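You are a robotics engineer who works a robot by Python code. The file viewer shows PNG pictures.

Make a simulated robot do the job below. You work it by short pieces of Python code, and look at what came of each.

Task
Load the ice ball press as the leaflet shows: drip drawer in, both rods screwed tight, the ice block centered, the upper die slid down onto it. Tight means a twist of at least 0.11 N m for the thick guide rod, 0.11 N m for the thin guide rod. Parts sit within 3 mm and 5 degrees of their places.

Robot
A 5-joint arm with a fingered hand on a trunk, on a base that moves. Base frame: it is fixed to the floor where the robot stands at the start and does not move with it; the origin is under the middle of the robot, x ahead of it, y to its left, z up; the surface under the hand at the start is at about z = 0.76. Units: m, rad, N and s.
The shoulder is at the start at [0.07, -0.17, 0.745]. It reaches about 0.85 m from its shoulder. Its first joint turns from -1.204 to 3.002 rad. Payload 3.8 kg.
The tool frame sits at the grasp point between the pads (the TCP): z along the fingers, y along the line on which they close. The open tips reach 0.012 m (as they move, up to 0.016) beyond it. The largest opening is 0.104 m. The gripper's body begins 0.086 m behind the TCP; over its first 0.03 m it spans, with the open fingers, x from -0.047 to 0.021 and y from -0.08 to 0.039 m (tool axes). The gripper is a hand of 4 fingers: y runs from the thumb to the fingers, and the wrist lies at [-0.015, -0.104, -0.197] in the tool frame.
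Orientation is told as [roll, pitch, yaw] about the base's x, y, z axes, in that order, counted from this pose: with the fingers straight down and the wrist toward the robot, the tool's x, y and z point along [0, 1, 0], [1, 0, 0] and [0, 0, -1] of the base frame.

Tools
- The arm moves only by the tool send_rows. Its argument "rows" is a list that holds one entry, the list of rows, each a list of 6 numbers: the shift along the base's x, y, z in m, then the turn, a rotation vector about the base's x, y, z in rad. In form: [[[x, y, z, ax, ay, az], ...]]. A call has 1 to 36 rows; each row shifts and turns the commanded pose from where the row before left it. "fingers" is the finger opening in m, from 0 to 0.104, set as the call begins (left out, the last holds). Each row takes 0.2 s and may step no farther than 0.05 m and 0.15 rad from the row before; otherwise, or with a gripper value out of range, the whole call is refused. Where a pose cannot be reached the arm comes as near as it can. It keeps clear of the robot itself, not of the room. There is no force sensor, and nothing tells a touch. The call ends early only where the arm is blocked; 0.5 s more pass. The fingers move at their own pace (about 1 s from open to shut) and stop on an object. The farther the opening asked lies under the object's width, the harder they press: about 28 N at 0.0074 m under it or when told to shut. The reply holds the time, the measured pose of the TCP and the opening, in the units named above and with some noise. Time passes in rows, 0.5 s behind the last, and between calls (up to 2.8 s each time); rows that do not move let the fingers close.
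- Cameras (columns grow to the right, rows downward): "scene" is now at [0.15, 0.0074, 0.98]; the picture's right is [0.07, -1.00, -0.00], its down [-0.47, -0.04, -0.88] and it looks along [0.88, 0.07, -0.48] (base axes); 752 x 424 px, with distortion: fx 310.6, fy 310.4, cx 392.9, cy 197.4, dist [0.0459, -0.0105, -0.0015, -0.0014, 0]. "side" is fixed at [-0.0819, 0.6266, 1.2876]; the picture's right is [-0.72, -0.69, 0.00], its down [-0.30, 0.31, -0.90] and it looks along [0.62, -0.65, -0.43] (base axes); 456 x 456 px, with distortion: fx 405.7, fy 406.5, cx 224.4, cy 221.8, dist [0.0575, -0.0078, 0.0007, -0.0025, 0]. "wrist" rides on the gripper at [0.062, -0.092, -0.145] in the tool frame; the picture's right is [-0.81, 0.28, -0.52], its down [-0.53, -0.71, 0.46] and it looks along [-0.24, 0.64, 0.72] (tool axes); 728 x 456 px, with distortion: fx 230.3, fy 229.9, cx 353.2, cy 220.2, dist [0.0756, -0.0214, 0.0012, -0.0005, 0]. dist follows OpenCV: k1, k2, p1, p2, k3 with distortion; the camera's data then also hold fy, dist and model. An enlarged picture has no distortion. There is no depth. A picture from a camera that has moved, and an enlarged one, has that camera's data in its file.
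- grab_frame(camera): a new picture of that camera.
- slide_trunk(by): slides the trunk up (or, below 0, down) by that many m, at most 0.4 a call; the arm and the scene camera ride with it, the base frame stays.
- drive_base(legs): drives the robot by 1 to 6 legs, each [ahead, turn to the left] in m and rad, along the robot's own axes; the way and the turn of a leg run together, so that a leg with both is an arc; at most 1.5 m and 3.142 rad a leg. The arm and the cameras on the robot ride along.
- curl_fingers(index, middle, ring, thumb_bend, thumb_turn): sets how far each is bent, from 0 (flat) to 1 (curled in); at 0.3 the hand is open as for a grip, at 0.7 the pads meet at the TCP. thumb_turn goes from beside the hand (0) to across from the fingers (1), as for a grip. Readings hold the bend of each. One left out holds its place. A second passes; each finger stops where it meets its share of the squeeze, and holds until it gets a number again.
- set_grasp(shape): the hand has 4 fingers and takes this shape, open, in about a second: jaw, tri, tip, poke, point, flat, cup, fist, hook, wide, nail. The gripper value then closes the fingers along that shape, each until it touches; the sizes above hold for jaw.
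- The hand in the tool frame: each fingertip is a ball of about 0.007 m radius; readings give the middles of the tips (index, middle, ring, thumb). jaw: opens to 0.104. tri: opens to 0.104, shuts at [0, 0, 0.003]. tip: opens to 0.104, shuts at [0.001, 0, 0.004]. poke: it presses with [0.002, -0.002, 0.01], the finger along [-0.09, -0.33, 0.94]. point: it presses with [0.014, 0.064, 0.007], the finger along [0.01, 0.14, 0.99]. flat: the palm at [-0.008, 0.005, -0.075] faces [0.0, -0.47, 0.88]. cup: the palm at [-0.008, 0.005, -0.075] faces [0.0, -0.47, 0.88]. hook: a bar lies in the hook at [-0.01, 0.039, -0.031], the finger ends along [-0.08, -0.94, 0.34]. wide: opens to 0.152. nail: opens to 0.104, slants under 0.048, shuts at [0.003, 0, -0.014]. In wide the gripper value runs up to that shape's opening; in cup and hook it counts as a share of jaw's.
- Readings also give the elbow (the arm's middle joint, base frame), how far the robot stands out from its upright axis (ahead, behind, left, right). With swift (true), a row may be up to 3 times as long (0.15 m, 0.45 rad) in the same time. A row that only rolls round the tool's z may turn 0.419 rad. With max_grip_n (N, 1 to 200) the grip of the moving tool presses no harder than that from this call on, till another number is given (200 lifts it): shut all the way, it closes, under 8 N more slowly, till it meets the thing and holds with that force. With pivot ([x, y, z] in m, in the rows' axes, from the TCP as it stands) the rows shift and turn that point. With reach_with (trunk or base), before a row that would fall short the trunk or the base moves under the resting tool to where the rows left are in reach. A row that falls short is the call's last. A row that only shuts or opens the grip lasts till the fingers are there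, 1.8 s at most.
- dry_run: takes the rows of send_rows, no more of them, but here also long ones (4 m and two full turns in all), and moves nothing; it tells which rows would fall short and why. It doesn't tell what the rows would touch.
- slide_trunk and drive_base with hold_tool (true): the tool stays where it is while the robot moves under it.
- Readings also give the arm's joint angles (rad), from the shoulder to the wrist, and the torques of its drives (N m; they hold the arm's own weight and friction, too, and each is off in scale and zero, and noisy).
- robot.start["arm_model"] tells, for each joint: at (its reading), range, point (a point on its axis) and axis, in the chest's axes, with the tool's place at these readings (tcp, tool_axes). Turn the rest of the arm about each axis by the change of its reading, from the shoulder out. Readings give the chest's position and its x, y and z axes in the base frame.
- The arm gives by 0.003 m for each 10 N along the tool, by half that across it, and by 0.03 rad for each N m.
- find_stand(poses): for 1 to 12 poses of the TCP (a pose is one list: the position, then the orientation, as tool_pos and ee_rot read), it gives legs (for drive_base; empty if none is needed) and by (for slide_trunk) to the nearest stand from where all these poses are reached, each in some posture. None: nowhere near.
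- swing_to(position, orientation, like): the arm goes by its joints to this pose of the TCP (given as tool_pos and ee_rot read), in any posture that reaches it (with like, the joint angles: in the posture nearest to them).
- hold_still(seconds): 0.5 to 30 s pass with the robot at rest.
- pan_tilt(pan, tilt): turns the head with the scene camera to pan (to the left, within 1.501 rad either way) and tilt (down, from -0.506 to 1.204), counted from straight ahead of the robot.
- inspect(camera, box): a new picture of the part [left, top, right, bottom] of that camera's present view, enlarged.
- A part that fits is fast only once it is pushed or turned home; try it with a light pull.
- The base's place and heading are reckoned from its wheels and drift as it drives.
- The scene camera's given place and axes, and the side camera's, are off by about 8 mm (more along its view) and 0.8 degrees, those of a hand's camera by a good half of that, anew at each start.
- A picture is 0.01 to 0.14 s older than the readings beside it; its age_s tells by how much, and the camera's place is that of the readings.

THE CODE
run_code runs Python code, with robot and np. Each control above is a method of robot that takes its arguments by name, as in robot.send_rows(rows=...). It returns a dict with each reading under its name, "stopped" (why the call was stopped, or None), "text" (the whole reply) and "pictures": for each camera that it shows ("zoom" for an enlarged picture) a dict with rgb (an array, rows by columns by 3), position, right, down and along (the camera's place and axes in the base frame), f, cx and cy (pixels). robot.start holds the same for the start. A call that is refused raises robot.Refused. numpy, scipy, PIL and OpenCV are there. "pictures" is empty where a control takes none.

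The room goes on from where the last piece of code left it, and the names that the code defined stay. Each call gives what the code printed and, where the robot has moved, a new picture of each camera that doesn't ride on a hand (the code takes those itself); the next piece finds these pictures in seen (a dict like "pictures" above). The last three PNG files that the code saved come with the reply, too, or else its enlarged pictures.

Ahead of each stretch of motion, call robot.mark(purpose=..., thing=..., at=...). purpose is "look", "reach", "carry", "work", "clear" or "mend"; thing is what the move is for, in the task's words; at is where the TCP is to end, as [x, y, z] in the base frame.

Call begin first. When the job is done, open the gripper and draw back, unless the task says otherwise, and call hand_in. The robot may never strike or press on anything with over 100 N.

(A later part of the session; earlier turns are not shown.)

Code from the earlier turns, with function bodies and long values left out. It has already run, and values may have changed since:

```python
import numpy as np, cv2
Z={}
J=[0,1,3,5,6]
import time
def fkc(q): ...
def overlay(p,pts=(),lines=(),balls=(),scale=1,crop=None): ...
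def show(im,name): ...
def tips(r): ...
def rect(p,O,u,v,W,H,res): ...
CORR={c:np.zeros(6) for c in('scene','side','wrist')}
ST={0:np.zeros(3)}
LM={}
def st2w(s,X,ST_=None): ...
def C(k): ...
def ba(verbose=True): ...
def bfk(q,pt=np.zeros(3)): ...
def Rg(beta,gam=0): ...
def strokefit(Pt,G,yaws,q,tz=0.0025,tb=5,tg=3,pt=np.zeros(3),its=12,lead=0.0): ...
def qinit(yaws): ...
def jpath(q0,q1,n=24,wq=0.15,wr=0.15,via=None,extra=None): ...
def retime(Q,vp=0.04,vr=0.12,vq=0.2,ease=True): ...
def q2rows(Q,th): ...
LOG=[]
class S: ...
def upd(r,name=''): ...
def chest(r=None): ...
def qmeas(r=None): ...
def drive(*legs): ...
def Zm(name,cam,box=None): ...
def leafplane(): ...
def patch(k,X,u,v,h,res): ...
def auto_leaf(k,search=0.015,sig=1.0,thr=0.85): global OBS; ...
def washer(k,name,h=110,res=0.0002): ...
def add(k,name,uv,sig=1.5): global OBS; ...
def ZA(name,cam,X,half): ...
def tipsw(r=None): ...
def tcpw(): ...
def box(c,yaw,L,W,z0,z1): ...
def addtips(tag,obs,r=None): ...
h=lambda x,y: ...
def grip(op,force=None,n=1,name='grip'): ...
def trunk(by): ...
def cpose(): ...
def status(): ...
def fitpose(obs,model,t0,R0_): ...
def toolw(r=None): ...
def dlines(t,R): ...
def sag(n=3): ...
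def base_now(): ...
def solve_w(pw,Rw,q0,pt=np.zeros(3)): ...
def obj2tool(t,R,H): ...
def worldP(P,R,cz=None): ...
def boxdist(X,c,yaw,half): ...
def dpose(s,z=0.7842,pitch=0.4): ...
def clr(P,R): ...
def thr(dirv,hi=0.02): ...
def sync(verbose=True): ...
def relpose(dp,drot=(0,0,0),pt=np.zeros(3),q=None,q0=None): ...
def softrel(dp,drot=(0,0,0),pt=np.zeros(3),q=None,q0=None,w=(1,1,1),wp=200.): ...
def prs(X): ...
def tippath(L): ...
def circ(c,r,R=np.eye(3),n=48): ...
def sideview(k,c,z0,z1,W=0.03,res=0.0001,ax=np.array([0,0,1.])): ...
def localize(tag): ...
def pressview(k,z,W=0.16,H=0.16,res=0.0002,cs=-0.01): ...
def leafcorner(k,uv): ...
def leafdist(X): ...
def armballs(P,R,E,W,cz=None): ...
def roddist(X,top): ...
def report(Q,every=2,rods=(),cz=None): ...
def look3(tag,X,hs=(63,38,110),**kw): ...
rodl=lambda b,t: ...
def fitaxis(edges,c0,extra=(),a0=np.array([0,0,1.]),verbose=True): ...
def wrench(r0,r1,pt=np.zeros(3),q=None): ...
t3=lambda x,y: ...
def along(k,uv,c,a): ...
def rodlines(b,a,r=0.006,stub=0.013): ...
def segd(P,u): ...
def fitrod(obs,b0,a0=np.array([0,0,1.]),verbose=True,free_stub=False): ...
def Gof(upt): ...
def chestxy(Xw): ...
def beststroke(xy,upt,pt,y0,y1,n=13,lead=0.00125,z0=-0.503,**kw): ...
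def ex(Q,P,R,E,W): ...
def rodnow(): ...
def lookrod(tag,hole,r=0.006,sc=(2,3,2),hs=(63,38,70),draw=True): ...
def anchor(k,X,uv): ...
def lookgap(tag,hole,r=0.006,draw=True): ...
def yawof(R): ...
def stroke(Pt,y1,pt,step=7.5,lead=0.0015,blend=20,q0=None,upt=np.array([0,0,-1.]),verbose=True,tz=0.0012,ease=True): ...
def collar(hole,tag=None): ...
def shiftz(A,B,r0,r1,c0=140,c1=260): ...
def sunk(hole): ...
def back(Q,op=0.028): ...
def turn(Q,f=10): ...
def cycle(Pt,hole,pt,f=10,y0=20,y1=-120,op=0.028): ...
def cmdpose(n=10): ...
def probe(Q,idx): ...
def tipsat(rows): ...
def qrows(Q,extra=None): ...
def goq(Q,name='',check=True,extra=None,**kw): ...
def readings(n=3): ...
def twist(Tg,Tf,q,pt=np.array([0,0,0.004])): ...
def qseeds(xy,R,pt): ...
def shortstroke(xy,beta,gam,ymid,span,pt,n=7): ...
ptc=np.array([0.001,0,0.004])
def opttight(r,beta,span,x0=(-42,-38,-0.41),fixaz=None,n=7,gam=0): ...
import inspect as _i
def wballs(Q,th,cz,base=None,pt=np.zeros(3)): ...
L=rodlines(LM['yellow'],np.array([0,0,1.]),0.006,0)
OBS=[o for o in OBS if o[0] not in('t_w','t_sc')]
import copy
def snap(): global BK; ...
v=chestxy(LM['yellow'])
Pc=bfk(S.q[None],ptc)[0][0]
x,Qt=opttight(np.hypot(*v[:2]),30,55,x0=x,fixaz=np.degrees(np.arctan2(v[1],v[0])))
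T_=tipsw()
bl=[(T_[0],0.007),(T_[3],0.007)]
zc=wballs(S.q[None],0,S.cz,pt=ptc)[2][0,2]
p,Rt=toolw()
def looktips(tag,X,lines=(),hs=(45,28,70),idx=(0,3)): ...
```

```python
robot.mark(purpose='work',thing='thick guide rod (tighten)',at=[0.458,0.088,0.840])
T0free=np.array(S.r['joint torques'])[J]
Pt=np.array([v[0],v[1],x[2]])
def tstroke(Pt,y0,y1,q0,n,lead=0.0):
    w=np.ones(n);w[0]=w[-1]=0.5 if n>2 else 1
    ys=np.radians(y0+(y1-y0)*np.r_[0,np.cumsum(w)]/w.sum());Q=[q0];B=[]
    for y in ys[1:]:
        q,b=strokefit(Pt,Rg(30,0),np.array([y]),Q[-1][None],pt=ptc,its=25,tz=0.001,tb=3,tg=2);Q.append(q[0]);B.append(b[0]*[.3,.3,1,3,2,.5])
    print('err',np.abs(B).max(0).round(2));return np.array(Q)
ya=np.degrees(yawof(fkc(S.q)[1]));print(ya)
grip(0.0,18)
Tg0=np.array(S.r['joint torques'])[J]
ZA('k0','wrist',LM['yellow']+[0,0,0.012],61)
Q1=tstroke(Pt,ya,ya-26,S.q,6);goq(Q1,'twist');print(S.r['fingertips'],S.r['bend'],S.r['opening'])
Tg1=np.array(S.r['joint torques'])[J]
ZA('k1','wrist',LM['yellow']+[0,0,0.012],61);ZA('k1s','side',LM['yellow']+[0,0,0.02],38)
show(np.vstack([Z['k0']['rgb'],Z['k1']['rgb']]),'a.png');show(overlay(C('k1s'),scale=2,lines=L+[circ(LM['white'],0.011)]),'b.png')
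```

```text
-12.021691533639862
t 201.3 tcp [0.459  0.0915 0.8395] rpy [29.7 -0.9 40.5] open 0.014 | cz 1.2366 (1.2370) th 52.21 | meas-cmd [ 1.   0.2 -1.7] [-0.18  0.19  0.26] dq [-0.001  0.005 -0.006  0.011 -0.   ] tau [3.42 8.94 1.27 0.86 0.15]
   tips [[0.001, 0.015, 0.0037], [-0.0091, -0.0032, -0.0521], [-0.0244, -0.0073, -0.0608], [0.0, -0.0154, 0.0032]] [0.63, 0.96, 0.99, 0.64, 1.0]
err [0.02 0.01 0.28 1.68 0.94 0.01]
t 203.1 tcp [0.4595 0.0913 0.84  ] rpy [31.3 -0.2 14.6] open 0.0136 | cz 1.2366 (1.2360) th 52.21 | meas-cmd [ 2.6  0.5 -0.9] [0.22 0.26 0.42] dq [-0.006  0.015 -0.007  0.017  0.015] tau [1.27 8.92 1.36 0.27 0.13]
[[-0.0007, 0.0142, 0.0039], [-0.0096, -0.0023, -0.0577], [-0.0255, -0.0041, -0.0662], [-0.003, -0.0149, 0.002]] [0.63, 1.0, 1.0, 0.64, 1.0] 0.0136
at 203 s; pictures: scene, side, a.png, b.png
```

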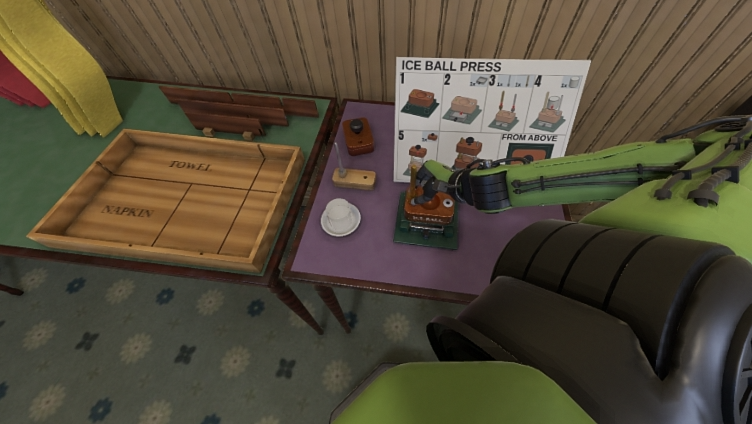

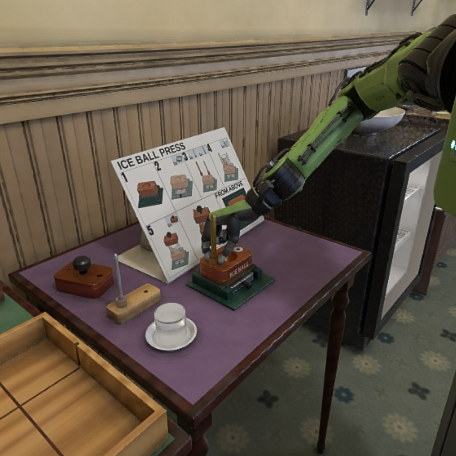

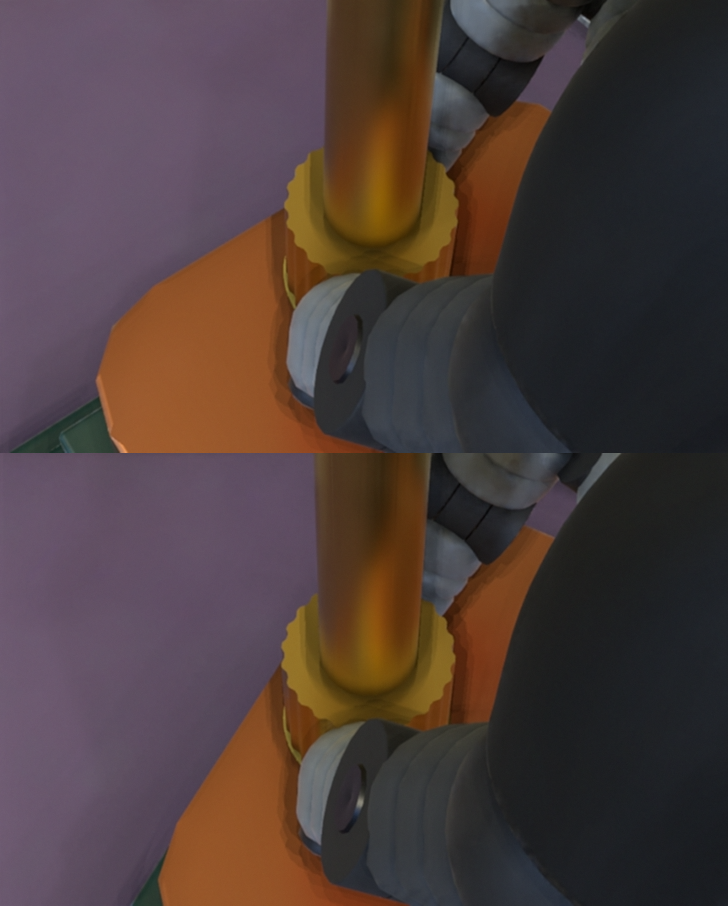

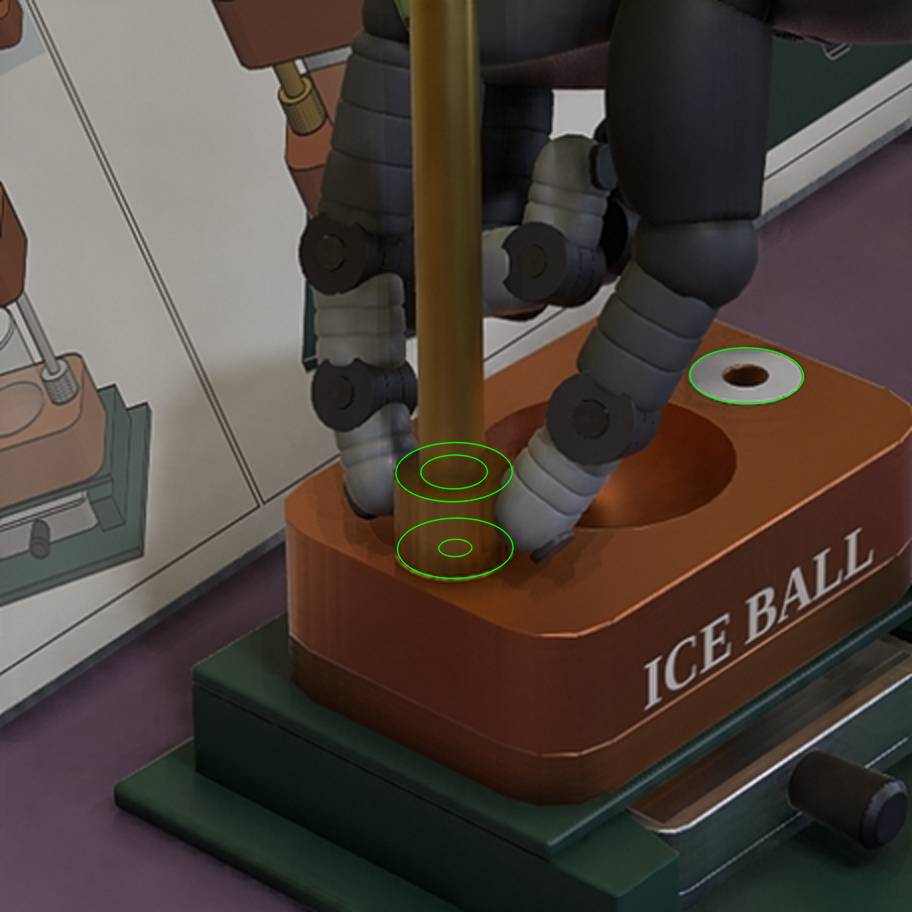

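```python
def knurl(k,hole,res=0.00005,steel=False):
    c=LM[hole]+[0,0,0.016];hh=300
    im,uv=patch(k,c,np.array([0,-1.,0]),np.array([1.,0,0]),hh,res);return im
ims=[knurl(k,'yellow') for k in('t3_w','k0','k1')]
show(np.hstack(ims),'a.png')
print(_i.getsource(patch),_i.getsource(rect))
```

```text
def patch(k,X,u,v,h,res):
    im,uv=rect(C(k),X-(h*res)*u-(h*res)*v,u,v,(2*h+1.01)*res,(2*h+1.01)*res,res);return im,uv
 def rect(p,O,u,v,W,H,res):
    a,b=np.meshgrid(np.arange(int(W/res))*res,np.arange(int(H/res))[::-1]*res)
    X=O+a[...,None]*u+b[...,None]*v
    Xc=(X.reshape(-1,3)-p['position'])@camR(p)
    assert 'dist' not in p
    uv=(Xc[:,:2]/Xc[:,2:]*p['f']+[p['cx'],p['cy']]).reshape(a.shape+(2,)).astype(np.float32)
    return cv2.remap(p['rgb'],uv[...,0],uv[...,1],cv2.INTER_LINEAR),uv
at 203 s; pictures: a.png
```

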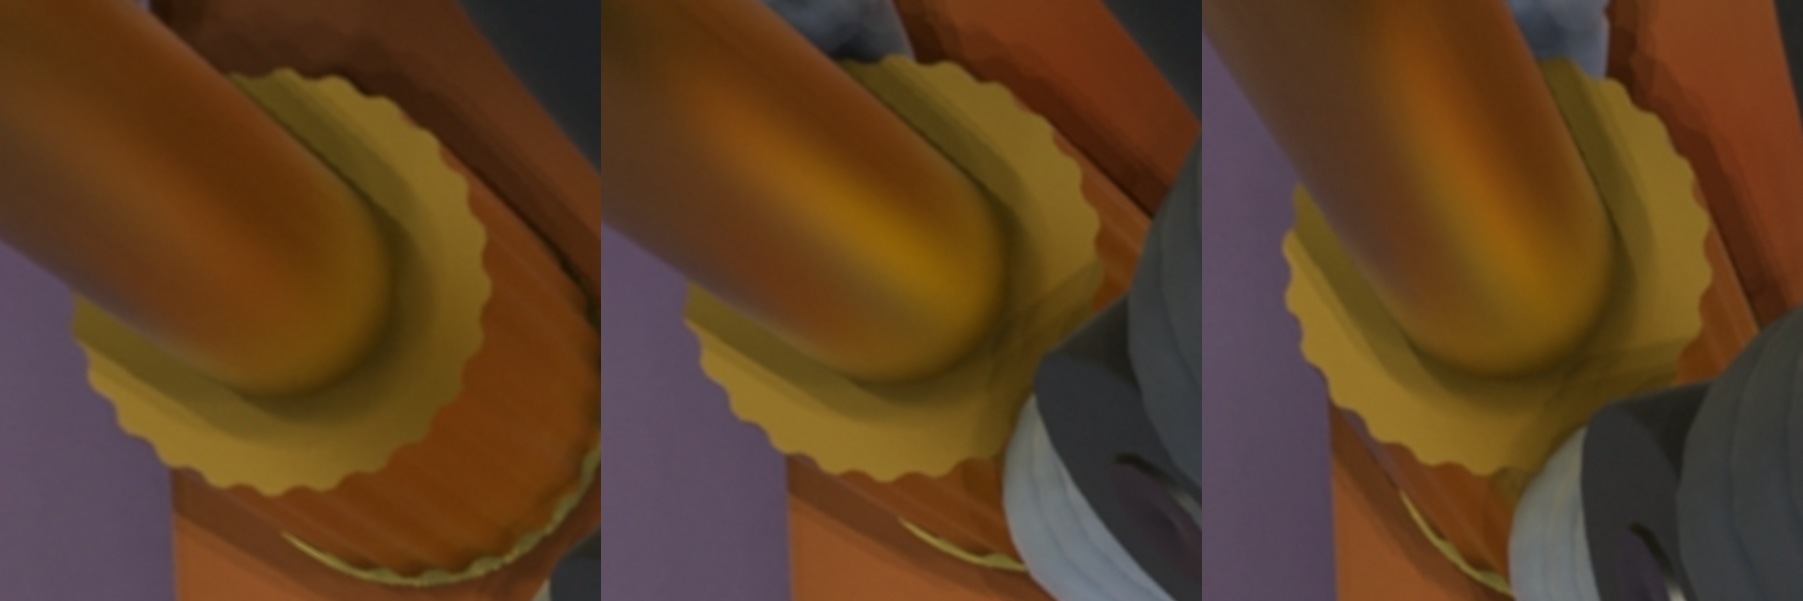

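```python
def knurlphase(im,c0=None,N=None,res=0.00005,mode='brass',verbose=True):
    f=cv2.GaussianBlur(im.astype(np.float32),(0,0),1.5)+1
    ch=(f[...,1]-f[...,2])/f[...,0]+ (f[...,1]/f[...,0]) if mode=='brass' else f[...,2]/f[...,0]
    c=np.array(c0,float)
    for it in range(3):
        a=np.radians(np.arange(0,360,0.5));rr=np.arange(180,235,0.5)
        mx=(c[0]+np.outer(np.sin(a),rr)).astype(np.float32);my=(c[1]-np.outer(np.cos(a),rr)).astype(np.float32)   # clockwise from the top
        pol=cv2.remap(ch,mx,my,cv2.INTER_LINEAR);g=-np.gradient(cv2.GaussianBlur(pol,(0,0),2),axis=1);i=g.argmax(1);ok=g.max(1)>0.4*np.percentile(g.max(1),70)
        r=rr[i];A=np.c_[np.ones(len(a)),np.sin(a),-np.cos(a),np.sin(2*a),np.cos(2*a)]
        w=ok.astype(float)
        for _ in range(6):
            x=np.linalg.lstsq(A*w[:,None],r*w,rcond=None)[0] if False else np.linalg.solve((A*w[:,None]).T@A+np.diag([0,0,0,30,30]),(A*w[:,None]).T@r);w=ok*(np.abs(r-A@x)<8)*1.0
        c=c+x[1:3]
    e=(r-A@x)*w
    out={n:(e*np.exp(1j*n*a)).sum()/w.sum()*2 for n in range(20,32)}
    n=N or max(out,key=lambda n:abs(out[n]));ph=np.degrees(np.angle(out[n]))/n
    if verbose:print('centre',c.round(1),'r %.2f mm'%(x[0]*res*1e3),'used',int(w.sum()/2),'N',n,'amp %.1f'%abs(out[n]),'phase cw %.1f of %.1f'%(ph%(360/n),360/n))
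    return ph
for im,c0 in zip(ims,[(281,281),(291,268),(295,266)]):knurlphase(im,c0)
```

```text
centre [278.1 280.8] r 10.52 mm used 283 N 24 amp 4.2 phase cw 1.7 of 15.0
centre [289.6 266.6] r 10.50 mm used 240 N 24 amp 4.1 phase cw 1.8 of 15.0
centre [295.1 260.6] r 10.60 mm used 226 N 24 amp 4.4 phase cw 4.2 of 15.0
at 203 s; pictures: none, as the robot has not moved
```

```python
def knurlnow(tag,hole,mode='brass',c0=(293,265)):
    ZA(tag,'wrist',LM[hole]+[0,0,0.012],61);im=knurl(tag,hole);knurlphase(im,c0,N=24,mode=mode);return im
ya=np.degrees(yawof(fkc(S.q)[1]))
Q2=tstroke(Pt,ya,ya-9,S.q,2);goq(Q2,'twist');print(S.r['fingertips'],S.r['bend'],S.r['opening'])
im2=knurlnow('k2','yellow');show(np.hstack([ims[2],im2]),'a.png')
```

```text
err [0.01 0.   0.03 1.84 0.9  0.01]
t 203.8 tcp [0.4582 0.0882 0.8389] rpy [31.6 -0.7  5.6] open 0.0127 | cz 1.2366 (1.2359) th 52.21 | meas-cmd [ 1.6 -2.1 -1.9] [-0.28  0.13  0.38] dq [-0.009  0.019 -0.004  0.007  0.013] tau [3.17 8.18 4.34 1.23 0.25]
[[-0.0003, 0.0131, 0.0037], [-0.0084, -0.0022, -0.059], [-0.0255, -0.0041, -0.0662], [-0.0012, -0.0134, 0.0023]] [0.64, 1.0, 1.0, 0.64, 1.0] 0.0127
centre [296.2 268.7] r 10.56 mm used 198 N 24 amp 3.2 phase cw 4.1 of 15.0
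at 204 s; pictures: scene, side, a.png
```

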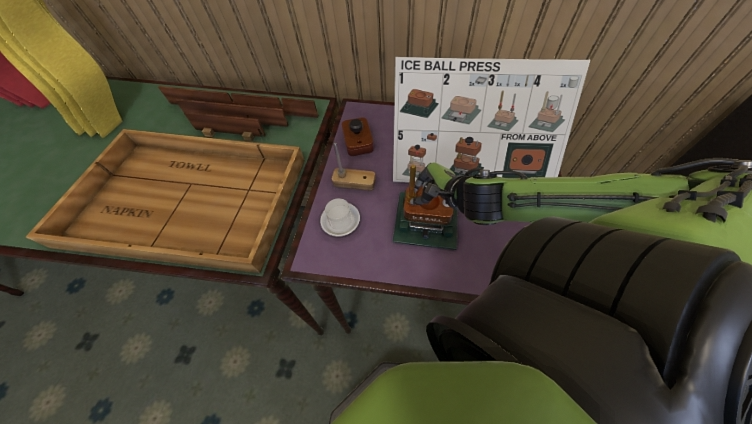

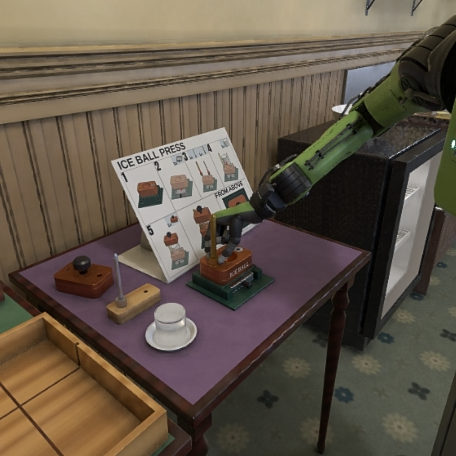

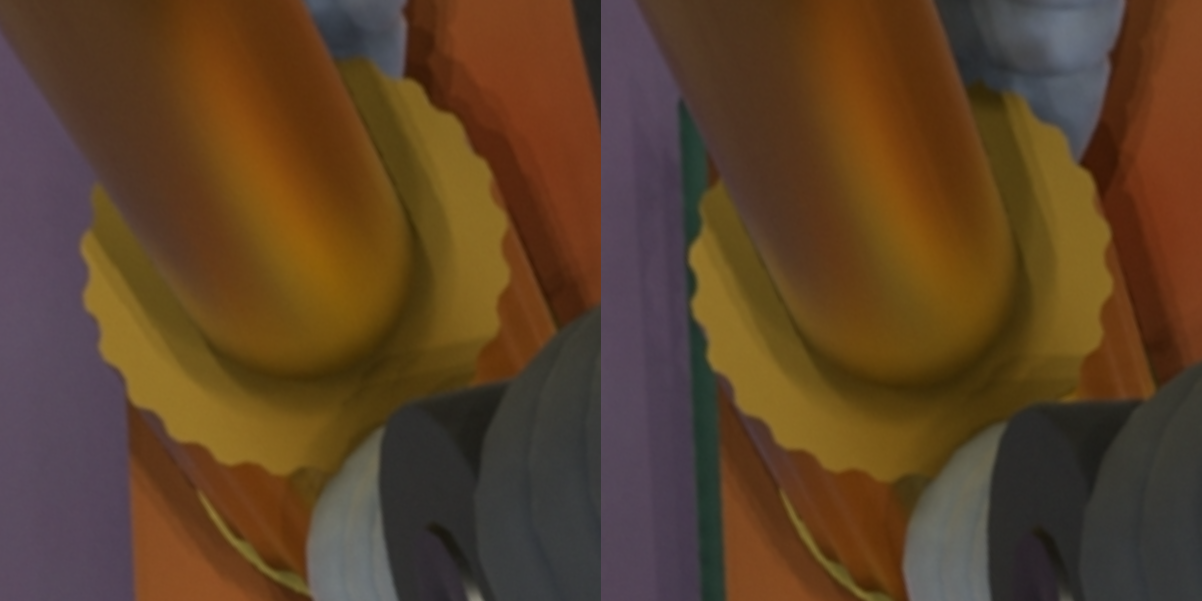

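```python
Tg2=np.array(S.r['joint torques'])[J]
looktips('t4',LM['yellow']+[0,0,0.02],L)
p,Rt=toolw();print('collar centre in tool',Rt.T@(LM['yellow']+[0,0,0.0105]-p));print(tipsw()[[0,3]]-LM['yellow'])
for n,r_ in LOG[-6:]:
    p,Rt=toolw(r_);print(n,(Rt.T@(LM['yellow']+[0,0,0.0105]-p)).round(4),(st2w(S.stand,tips(r_))[[0,3]]-LM['yellow']).round(4).tolist(),np.array(r_['joint torques'])[J])
```

```text
collar centre in tool [ 0.0037 -0.0018  0.0045]
[[ 0.0152 -0.0025  0.0093]
 [-0.0111 -0.0063  0.0097]]
drive [-0.0812 -0.0032  0.1509] [[0.0456, 0.0347, 0.1803], [-0.0427, -0.0404, 0.1789]] [3.01 9.29 0.55 0.24 0.1 ]
narrow [-0.0815 -0.0042  0.1519] [[0.0339, 0.0258, 0.18], [-0.0267, -0.0264, 0.1796]] [3.31 8.83 0.32 0.29 0.03]
trunk [ 0.0017 -0.0013  0.0047] [[0.0216, 0.0153, 0.0114], [-0.0184, -0.0184, 0.0114]] [ 2.88  8.36  0.24  0.26 -0.01]
grip [ 0.0018 -0.0011  0.0039] [[0.0129, 0.0097, 0.0106], [-0.0097, -0.0106, 0.01]] [3.42 8.94 1.27 0.86 0.15]
twist [ 0.001  -0.003   0.0042] [[0.017, 0.0026, 0.0099], [-0.0105, -0.0073, 0.0102]] [1.27 8.92 1.36 0.27 0.13]
twist [ 0.0037 -0.0018  0.0045] [[0.0152, -0.0025, 0.0093], [-0.0111, -0.0063, 0.0097]] [3.17 8.18 4.34 1.23 0.25]
at 204 s; pictures: a.png, b.png, c.png
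```

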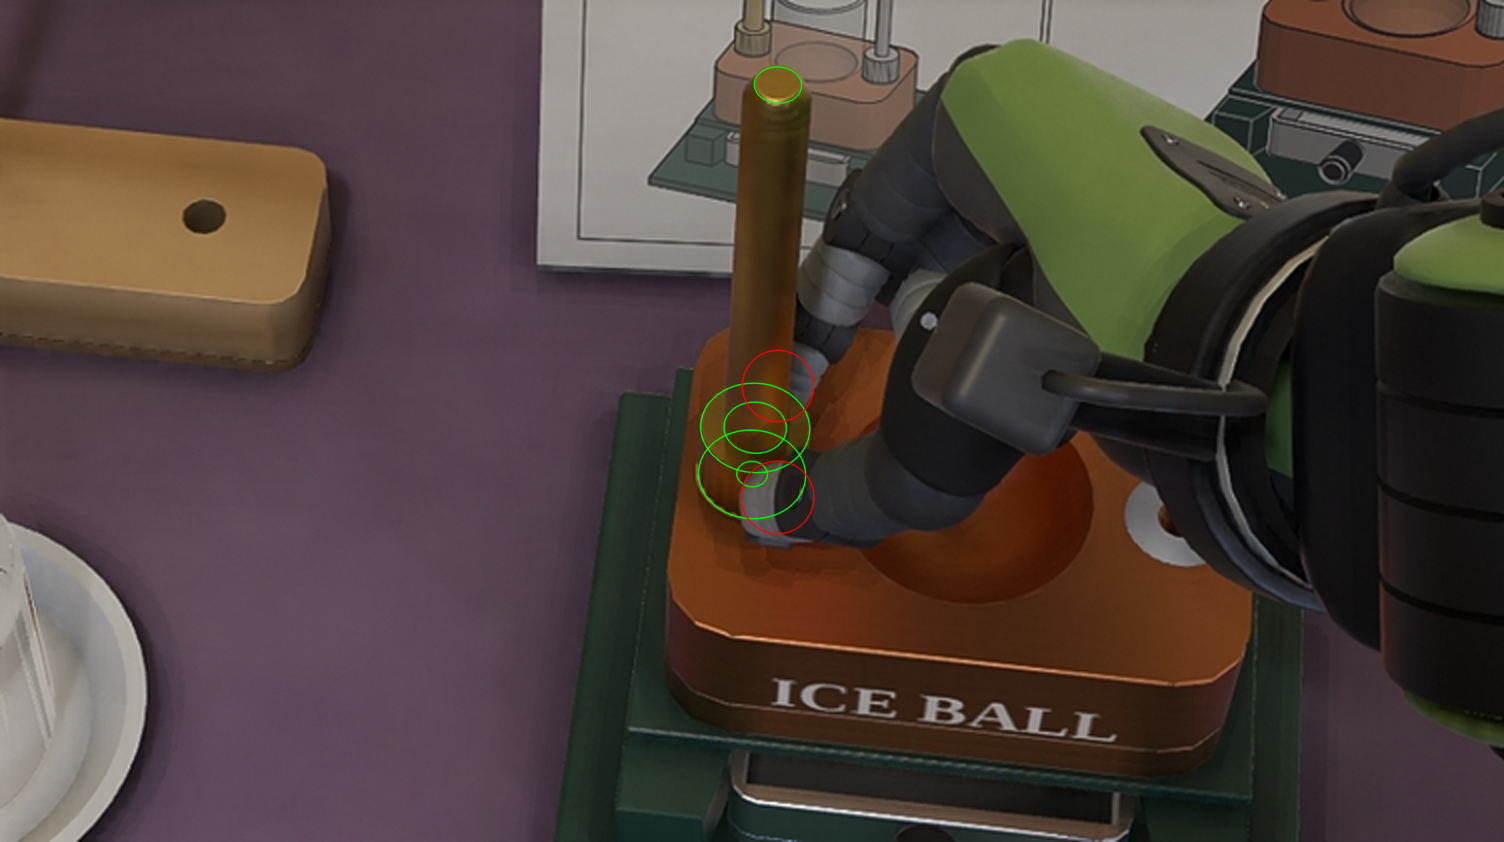

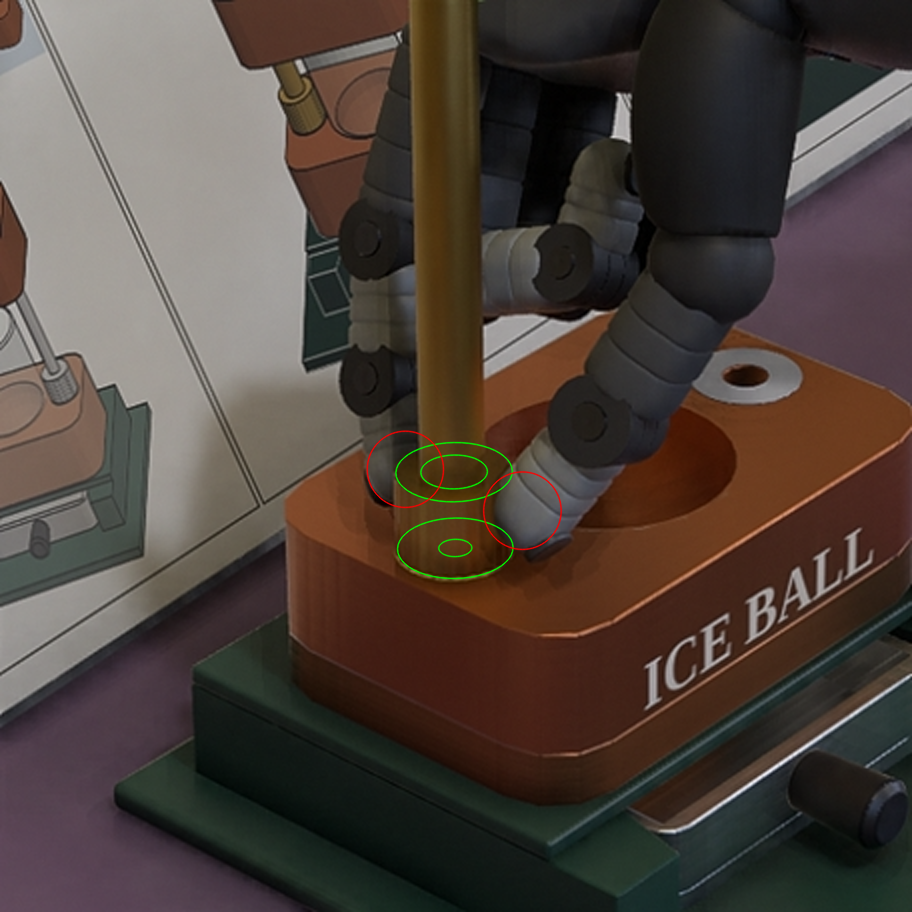

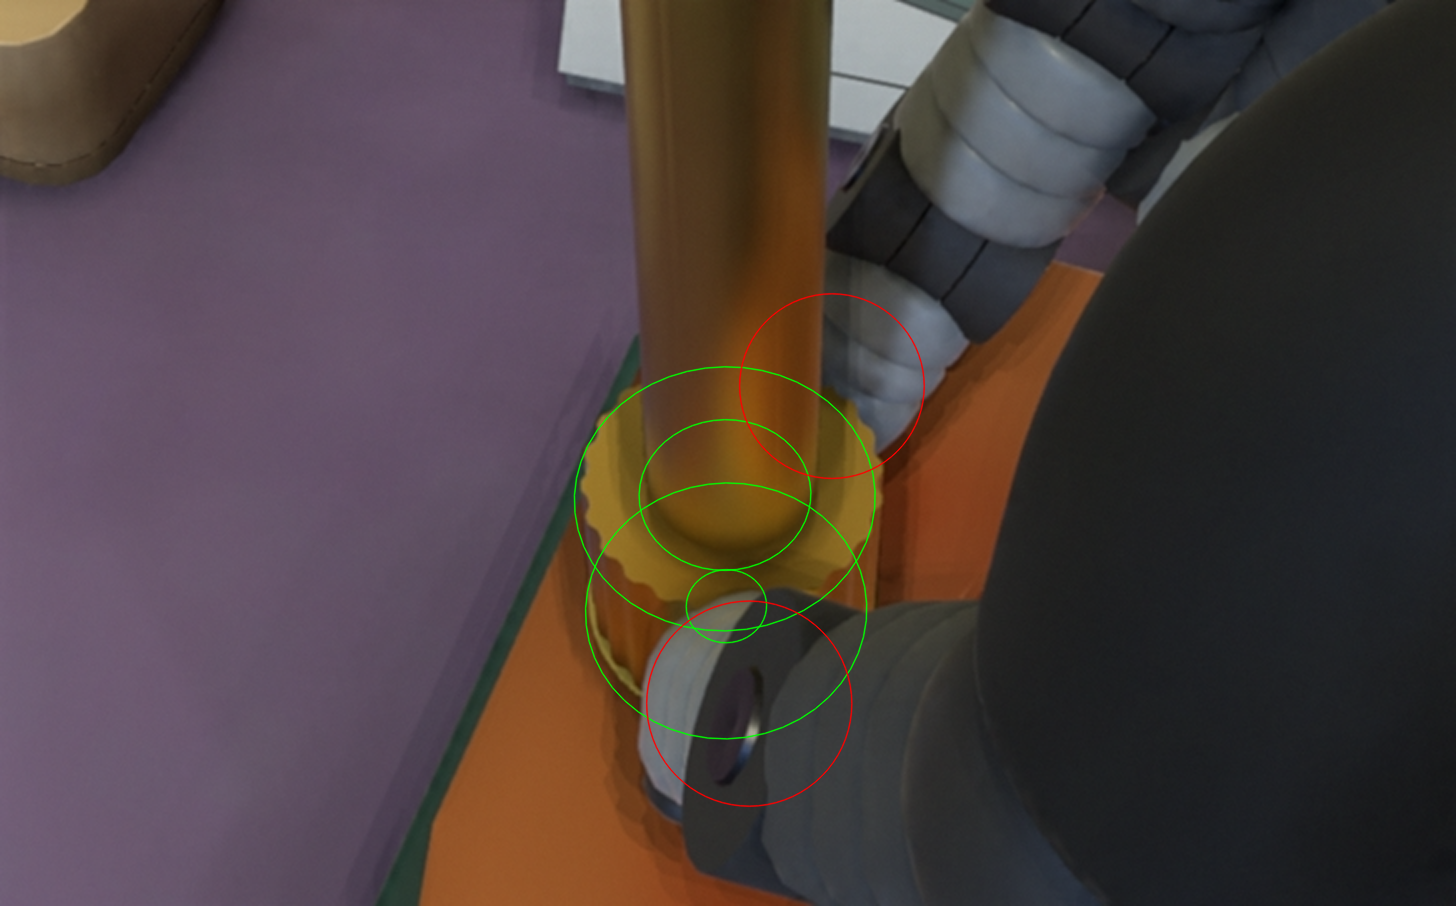

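```python
for n,r_ in LOG[-42:]:
    f=np.array(r_['fingertips'])*1000
    print('%-7s %.1f'%(n,r_['clock']),r_['shape'],'yaw %.1f'%np.degrees(r_['ee_rot'][2]),'I',f[0].round(1),'M',f[1].round(1),'T',f[3].round(1),np.array(r_['joint torques'])[J])
print(robot.start['arm_model'])
```

```text
trunk   77.0 tri yaw 87.7 I [8.7 5.5 3.2] M [-8.8  8.7  3.4] T [ 0.  -9.3  3.1] [0.25 7.75 0.09 0.52 0.04]
trunk   77.8 tri yaw 87.7 I [8.8 3.9 4.9] M [-10.7   8.8   4.4] T [-1.1 -9.   1.7] [-0.85  7.18  0.56  0.59  0.09]
stroke 1 82.0 tri yaw -47.3 I [8.8 3.9 4.9] M [-9.4  9.1  3. ] T [-0.4 -9.7  3.1] [ 0.14  7.43  1.82 -1.25  0.03]
back    87.3 tri yaw 88.1 I [ 9.2 20.8  3.9] M [-10.2  21.4   4. ] T [ -0.2 -22.4   1.3] [-0.54  8.04  0.77  0.28  0.16]
grip    89.0 tri yaw 88.0 I [9.1 6.4 2.9] M [-9.3 12.4  3.1] T [ 1.2 -8.3  2.9] [0.19 7.91 0.36 0.5  0.04]
stroke  93.2 tri yaw -52.1 I [9.  4.9 3.6] M [-9.  10.9  2.9] T [ 0.3 -7.8  3.2] [ 0.84  8.54  1.83 -1.29  0.07]
back    98.9 tri yaw 87.9 I [ 9.3 20.8  3. ] M [-9.5 21.1  3.9] T [ -0.2 -21.6   2.8] [-0.63  8.43  0.17  0.43  0.14]
grip    100.8 tri yaw 87.8 I [8.  5.9 4.3] M [-9.   8.8  4.3] T [ 0.3 -9.7  2.7] [ 0.44  8.31 -0.13  0.35  0.06]
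stroke  105.2 tri yaw -51.9 I [9.5 5.4 3.2] M [-9.   9.2  3. ] T [ 0.3 -9.7  2.7] [ 1.75  7.92  3.26 -0.57  0.07]
back    110.9 tri yaw 88.1 I [ 8.3 21.1  3.6] M [-9.  20.2  4.1] T [ -0.2 -22.3   1.6] [-0.93  8.28  0.72  0.3   0.13]
grip    112.7 tri yaw 88.0 I [8.1 5.5 3.5] M [-9.2  9.1  4.4] T [-0.3 -9.6  1.8] [-0.18  8.24  0.49  0.34  0.13]
stroke  117.1 tri yaw -52.0 I [8.1 5.6 3.6] M [-8.9  8.1  3.9] T [  0.2 -11.2   2. ] [ 3.34  8.48  2.87 -0.41  0.18]
back    122.8 tri yaw 88.4 I [ 9.1 21.   4.2] M [-9.  20.9  3.3] T [ -1.3 -21.7   3.2] [-0.96  8.31  0.36  0.47  0.14]
grip    124.7 tri yaw 88.3 I [9.  5.1 3.3] M [-8.3  8.9  4.1] T [  1.  -10.4   2.2] [-0.12  7.46  0.62  0.37  0.09]
stroke  129.4 tri yaw -51.8 I [8.6 5.3 3.7] M [-8.3  8.9  4.1] T [  0.3 -10.8   3.5] [ 3.04  9.39  3.27 -0.32  0.12]
back    135.6 tri yaw 88.5 I [ 9.  20.6  4.2] M [-8.8 21.4  4.8] T [  0.5 -21.8   2.9] [0.02 7.3  0.25 0.34 0.12]
grip    137.0 tri yaw 88.3 I [8.2 8.2 3.9] M [-9.1  7.   4.5] T [  0.8 -10.1   2.3] [-0.22  8.21  0.59  0.48  0.16]
stroke  141.4 tri yaw -51.8 I [8.5 6.9 3.5] M [-9.   7.4  5. ] T [  0.8 -10.1   2.3] [4.43 9.73 4.1  0.18 0.25]
back    146.9 tri yaw 83.3 I [ 9.  20.7  4. ] M [-8.9 20.9  3.9] T [ -0.2 -22.1   2.7] [-0.42  7.43  0.25  0.4   0.16]
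grip    148.4 tri yaw 83.1 I [8.6 7.9 4. ] M [-8.6  8.1  4.3] T [ 0.7 -9.3  3.2] [0.26 7.74 0.57 0.61 0.08]
stroke  152.7 tri yaw -51.9 I [8.4 8.4 3.7] M [-8.6  7.4  4.1] T [ 0.7 -9.3  3.2] [4.91 8.78 3.22 0.47 0.27]
back    158.4 tri yaw 83.2 I [ 9.4 21.5  4.6] M [-8.9 21.2  3.1] T [  0.6 -22.1   3.7] [-0.06  8.35  0.48  0.33  0.15]
grip    160.1 tri yaw 83.1 I [8.6 5.9 4.1] M [-8.4  7.9  3.6] T [ -1.  -10.3   3.3] [0.18 8.42 0.51 0.24 0.08]
stroke  164.4 tri yaw -51.9 I [8.9 5.  4.1] M [-7.9  7.8  3.6] T [ 0.  -9.8  2.7] [3.98 8.88 3.01 0.05 0.22]
back    170.0 tri yaw 83.3 I [ 8.9 21.3  4.4] M [-8.5 21.   4.1] T [ -0.9 -22.    3.2] [0.2  7.78 0.47 0.4  0.1 ]
grip    171.7 tri yaw 83.0 I [7.9 5.7 3.7] M [-8.8  7.6  4.2] T [  0.4 -10.9   2.9] [0.07 8.52 0.82 0.31 0.16]
stroke  176.0 tri yaw -51.6 I [ 7.5 -0.7  1.9] M [-7.8 10.1  4.6] T [-7.6 -4.6  1.1] [ 4.17 11.22  2.97 -0.51  0.38]
still   176.5 tri yaw -51.7 I [ 7.2 -0.8  1. ] M [-8.9  9.1  3.6] T [-9.  -5.4  0.7] [ 2.61 11.24  3.21 -0.57  0.35]
still   177.0 tri yaw -51.7 I [ 7.2 -0.8  1. ] M [-8.9  9.1  3.6] T [-9.  -5.4  0.7] [ 3.18 11.07  3.1  -0.69  0.33]
still   177.5 tri yaw -51.7 I [ 7.2 -0.8  1. ] M [-8.9  9.1  3.6] T [-9.  -5.4  0.7] [ 2.88 11.16  3.07 -0.68  0.3 ]
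release 179.5 tri yaw -51.9 I [ 9.4 21.5  4.2] M [-9.1 21.9  3.5] T [  0.5 -23.    3.3] [ 2.92  7.58  2.48 -0.19  0.07]
still   180.0 tri yaw -51.9 I [ 9.4 21.5  4.2] M [-9.1 21.9  3.5] T [  0.5 -23.    3.3] [ 2.59  7.38  2.87 -0.26  0.1 ]
still   180.5 tri yaw -51.9 I [ 9.4 21.5  4.2] M [-9.1 21.9  3.5] T [  0.5 -23.    3.3] [ 2.69  7.97  2.85 -0.24  0.09]
still   181.0 tri yaw -51.9 I [ 9.4 21.5  4.2] M [-9.1 21.9  3.5] T [  0.5 -23.    3.3] [ 2.81  8.13  3.28 -0.26  0.07]
lift    184.9 tri yaw 56.3 I [ 8.9 27.3  3.8] M [-9.1 27.   3.6] T [ -1.2 -26.6   3.7] [3.68 9.06 0.07 0.37 0.14]
shape   185.8 tip yaw 56.3 I [ 0.9 56.3  3.2] M [ -9.3  -5.6 -43.5] T [  0.  -58.7   2.1] [3.24 8.35 0.43 0.26 0.06]
drive   191.6 tip yaw 40.6 I [ 0.3 57.2  3.2] M [ -9.   -4.  -46.7] T [  0.  -58.7   2.1] [3.01 9.29 0.55 0.24 0.1 ]
narrow  197.4 tip yaw 40.7 I [ 0.4 41.3  4.3] M [ -9.   -4.  -46.7] T [  0.1 -38.7   3. ] [3.31 8.83 0.32 0.29 0.03]
trunk   199.8 tip yaw 40.5 I [ 0.  25.1  3.3] M [ -9.   -4.  -46.7] T [  0.4 -27.2   2.3] [ 2.88  8.36  0.24  0.26 -0.01]
grip    201.3 tip yaw 40.5 I [ 1.  15.   3.7] M [ -9.1  -3.2 -52.1] T [  0.  -15.4   3.2] [3.42 8.94 1.27 0.86 0.15]
twist   203.1 tip yaw 14.6 I [-0.7 14.2  3.9] M [ -9.6  -2.3 -57.7] T [ -3.  -14.9   2. ] [1.27 8.92 1.36 0.27 0.13]
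twist   203.8 tip yaw 5.6 I [-0.3 13.1  3.7] M [ -8.4  -2.2 -59. ] T [ -1.2 -13.4   2.3] [3.17 8.18 4.34 1.23 0.25]
{'at': [2.21622, -0.22934, 0.0, 0.33126, 0.0, -1.90171, 0.22934], 'range': [[-1.15192, 2.96706], [-0.40143, 2.56563], [0.0, 0.0], [0.03491, 2.51327], [0.0, 0.0], [-2.00713, 2.00713], [-3.00197, 3.00197]], 'point': [[0.07, -0.1004, 0.0001], [0.07, -0.1695, 0.0001], [0.1492, -0.1464, 0.0598], [0.3163, -0.0923, 0.2227], [0.3896, -0.0707, 0.2798], [0.4936, -0.0292, 0.4366], [0.5268, -0.0292, 0.3927]], 'axis': [[0.0, -1.0, 0.0001], [0.6016, -0.0001, -0.7988], [0.0, 0.0, 0.0], [0.1815, -0.9738, 0.1368], [0.0, 0.0, 0.0], [0.1815, -0.9738, 0.1368], [0.6019, 0.0, -0.7986]], 'slides': [False, False, False, False, False, False, False], 'tcp': [0.5981, -0.0142, 0.2394], 'tool_axes': [[0.0, 1.0, 0.0], [1.0, 0.0, 0.0001], [0.0001, 0.0, -1.0]]}
at 204 s; pictures: none, as the robot has not moved
```

```python
Tg=readings(2);print(Tg);print(S.r['fingertips'])
grip(0.036);Tf=readings(2);print(Tf)
twist(Tg,Tf,qmeas(),pt=np.array([0.0037,-0.001,0.0045]))
im3=knurlnow('k3','yellow');show(im3,'a.png')
p,Rt=toolw();print('collar centre in tool',Rt.T@(LM['yellow']+[0.0016,0.0004,0.0105]-p))
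```

```text
[[3.17 8.18 4.34 1.23 0.25]
 [2.77 8.44 4.59 1.59 0.38]
 [2.73 8.8  4.29 1.69 0.31]]
[[0.0006, 0.0127, 0.0036], [-0.0084, -0.0022, -0.059], [-0.0255, -0.0041, -0.0662], [-0.0022, -0.0143, 0.0016]]
t 206.1 tcp [0.4563 0.0899 0.8402] rpy [32.1 -0.7  5.4] open 0.0385 | cz 1.2366 (1.2361) th 52.21 | meas-cmd [-0.4  0.2 -0.6] [0.23 0.24 0.21] dq [-0.007  0.018 -0.002  0.011  0.018] tau [0.41 8.93 1.87 0.28 0.12]
   tips [[0.0003, 0.0268, 0.0049], [-0.0083, -0.0045, -0.0483], [-0.0251, -0.0067, -0.0558], [-0.0001, -0.026, 0.0013]] [0.55, 0.94, 0.96, 0.55, 1.0]
[[0.41 8.93 1.87 0.28 0.12]
 [0.92 8.44 2.21 0.26 0.06]
 [1.13 8.69 2.39 0.22 0.05]]
dtau [ 2.07 -0.21  2.25  1.25  0.24] force (tool) [ 5.8 -0.5  3. ] moment [-0.002  0.    -0.082] sd of twist 0.069 res [ 0.16 -0.17  0.02 -0.01 -0.  ]
centre [288.8 242.9] r 10.82 mm used 245 N 24 amp 2.2 phase cw 4.1 of 15.0
collar centre in tool [0.0018 0.0015 0.005 ]
at 207 s; pictures: scene, side, a.png
```

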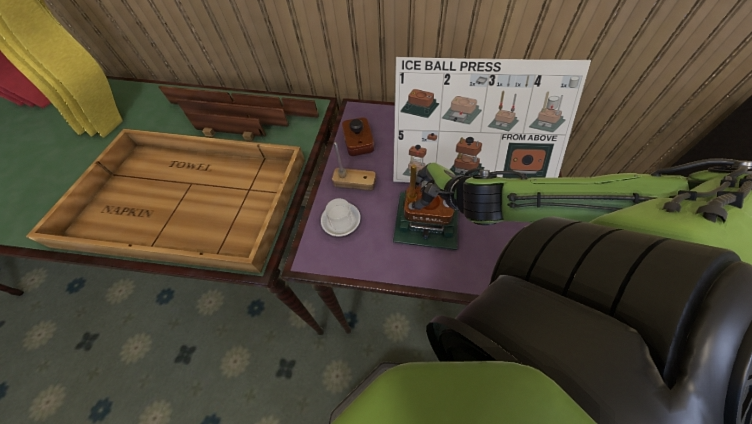

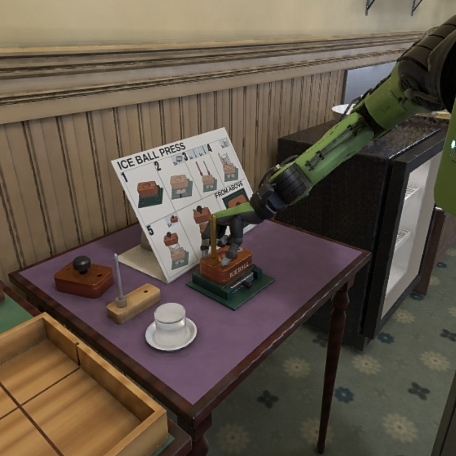

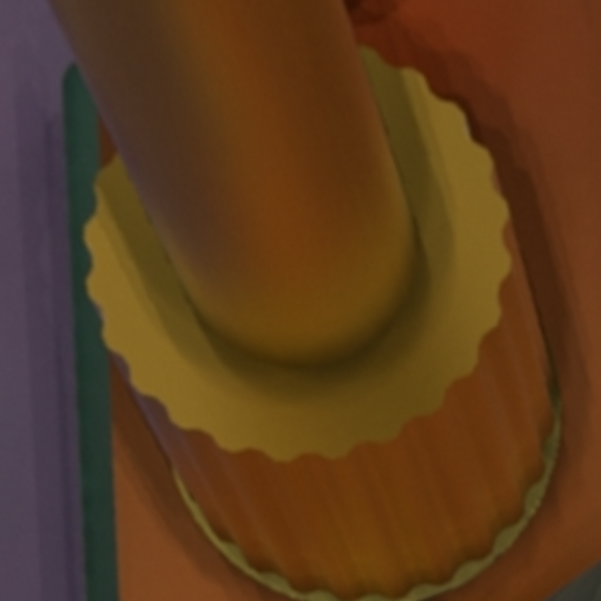

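```python
t0=time.time()
r=robot.grab_frame(camera='side');print(r.keys(),time.time()-t0)
r2=robot.dry_run(rows=[[[0.]*6]]);print(r2.keys());print(r2['text'][:600]);print(r['text'][:900])
```

```text
dict_keys(['stopped', 'text', 'taken', 'pictures']) 0.9673142433166504
dict_keys(['stopped', 'text', 'every row is in reach', 'fingertips at the last pose, as now bent (base frame)', 'pictures'])
every row is in reach
fingertips at the last pose, as now bent (base frame): [[0.483, 0.095, 0.837], [0.456, 0.057, 0.876], [0.454, 0.039, 0.874], [0.431, 0.089, 0.838]]
taken
at 207 s; pictures: scene, side
```

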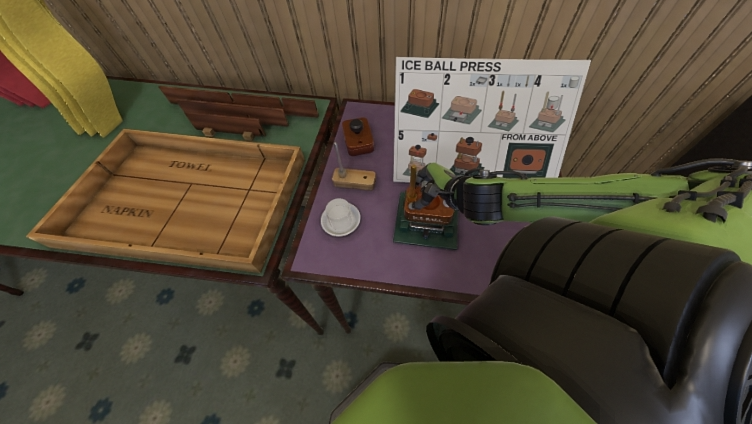

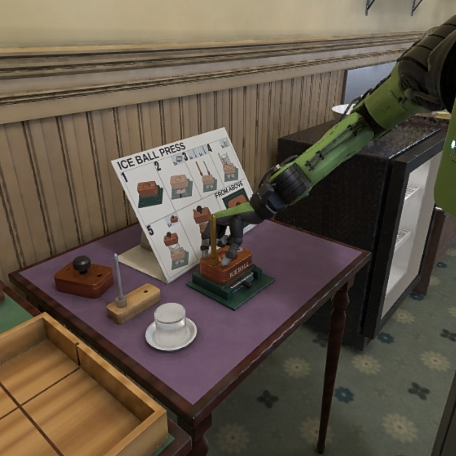

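```python
for n,r_ in LOG[-3:]:
    p,Rt=toolw(r_);d=(p+Rt@ptc)-LM['yellow'];print(n,(d*1000).round(1))
T_=tipsw();bl=[(T_[i],0.007) for i in(0,3)]
ZA('t5_sc','scene',LM['yellow']+[0,0,0.012],35);ZA('t5_sd','side',LM['yellow']+[0,0,0.012],30);ZA('t5_w','wrist',LM['yellow']+[0,0,0.012],90)
for s,n in(('_sc','a.png'),('_sd','b.png'),('_w','c.png')):show(overlay(C('t5'+s),scale=2,balls=bl,lines=L),n)
```

```text
grip [ 0.2 -0.6 10.9]
still [ 0.2 -0.9 10.8]
still [ 0.2 -0.9 10.9]
at 207 s; pictures: a.png, b.png, c.png
```

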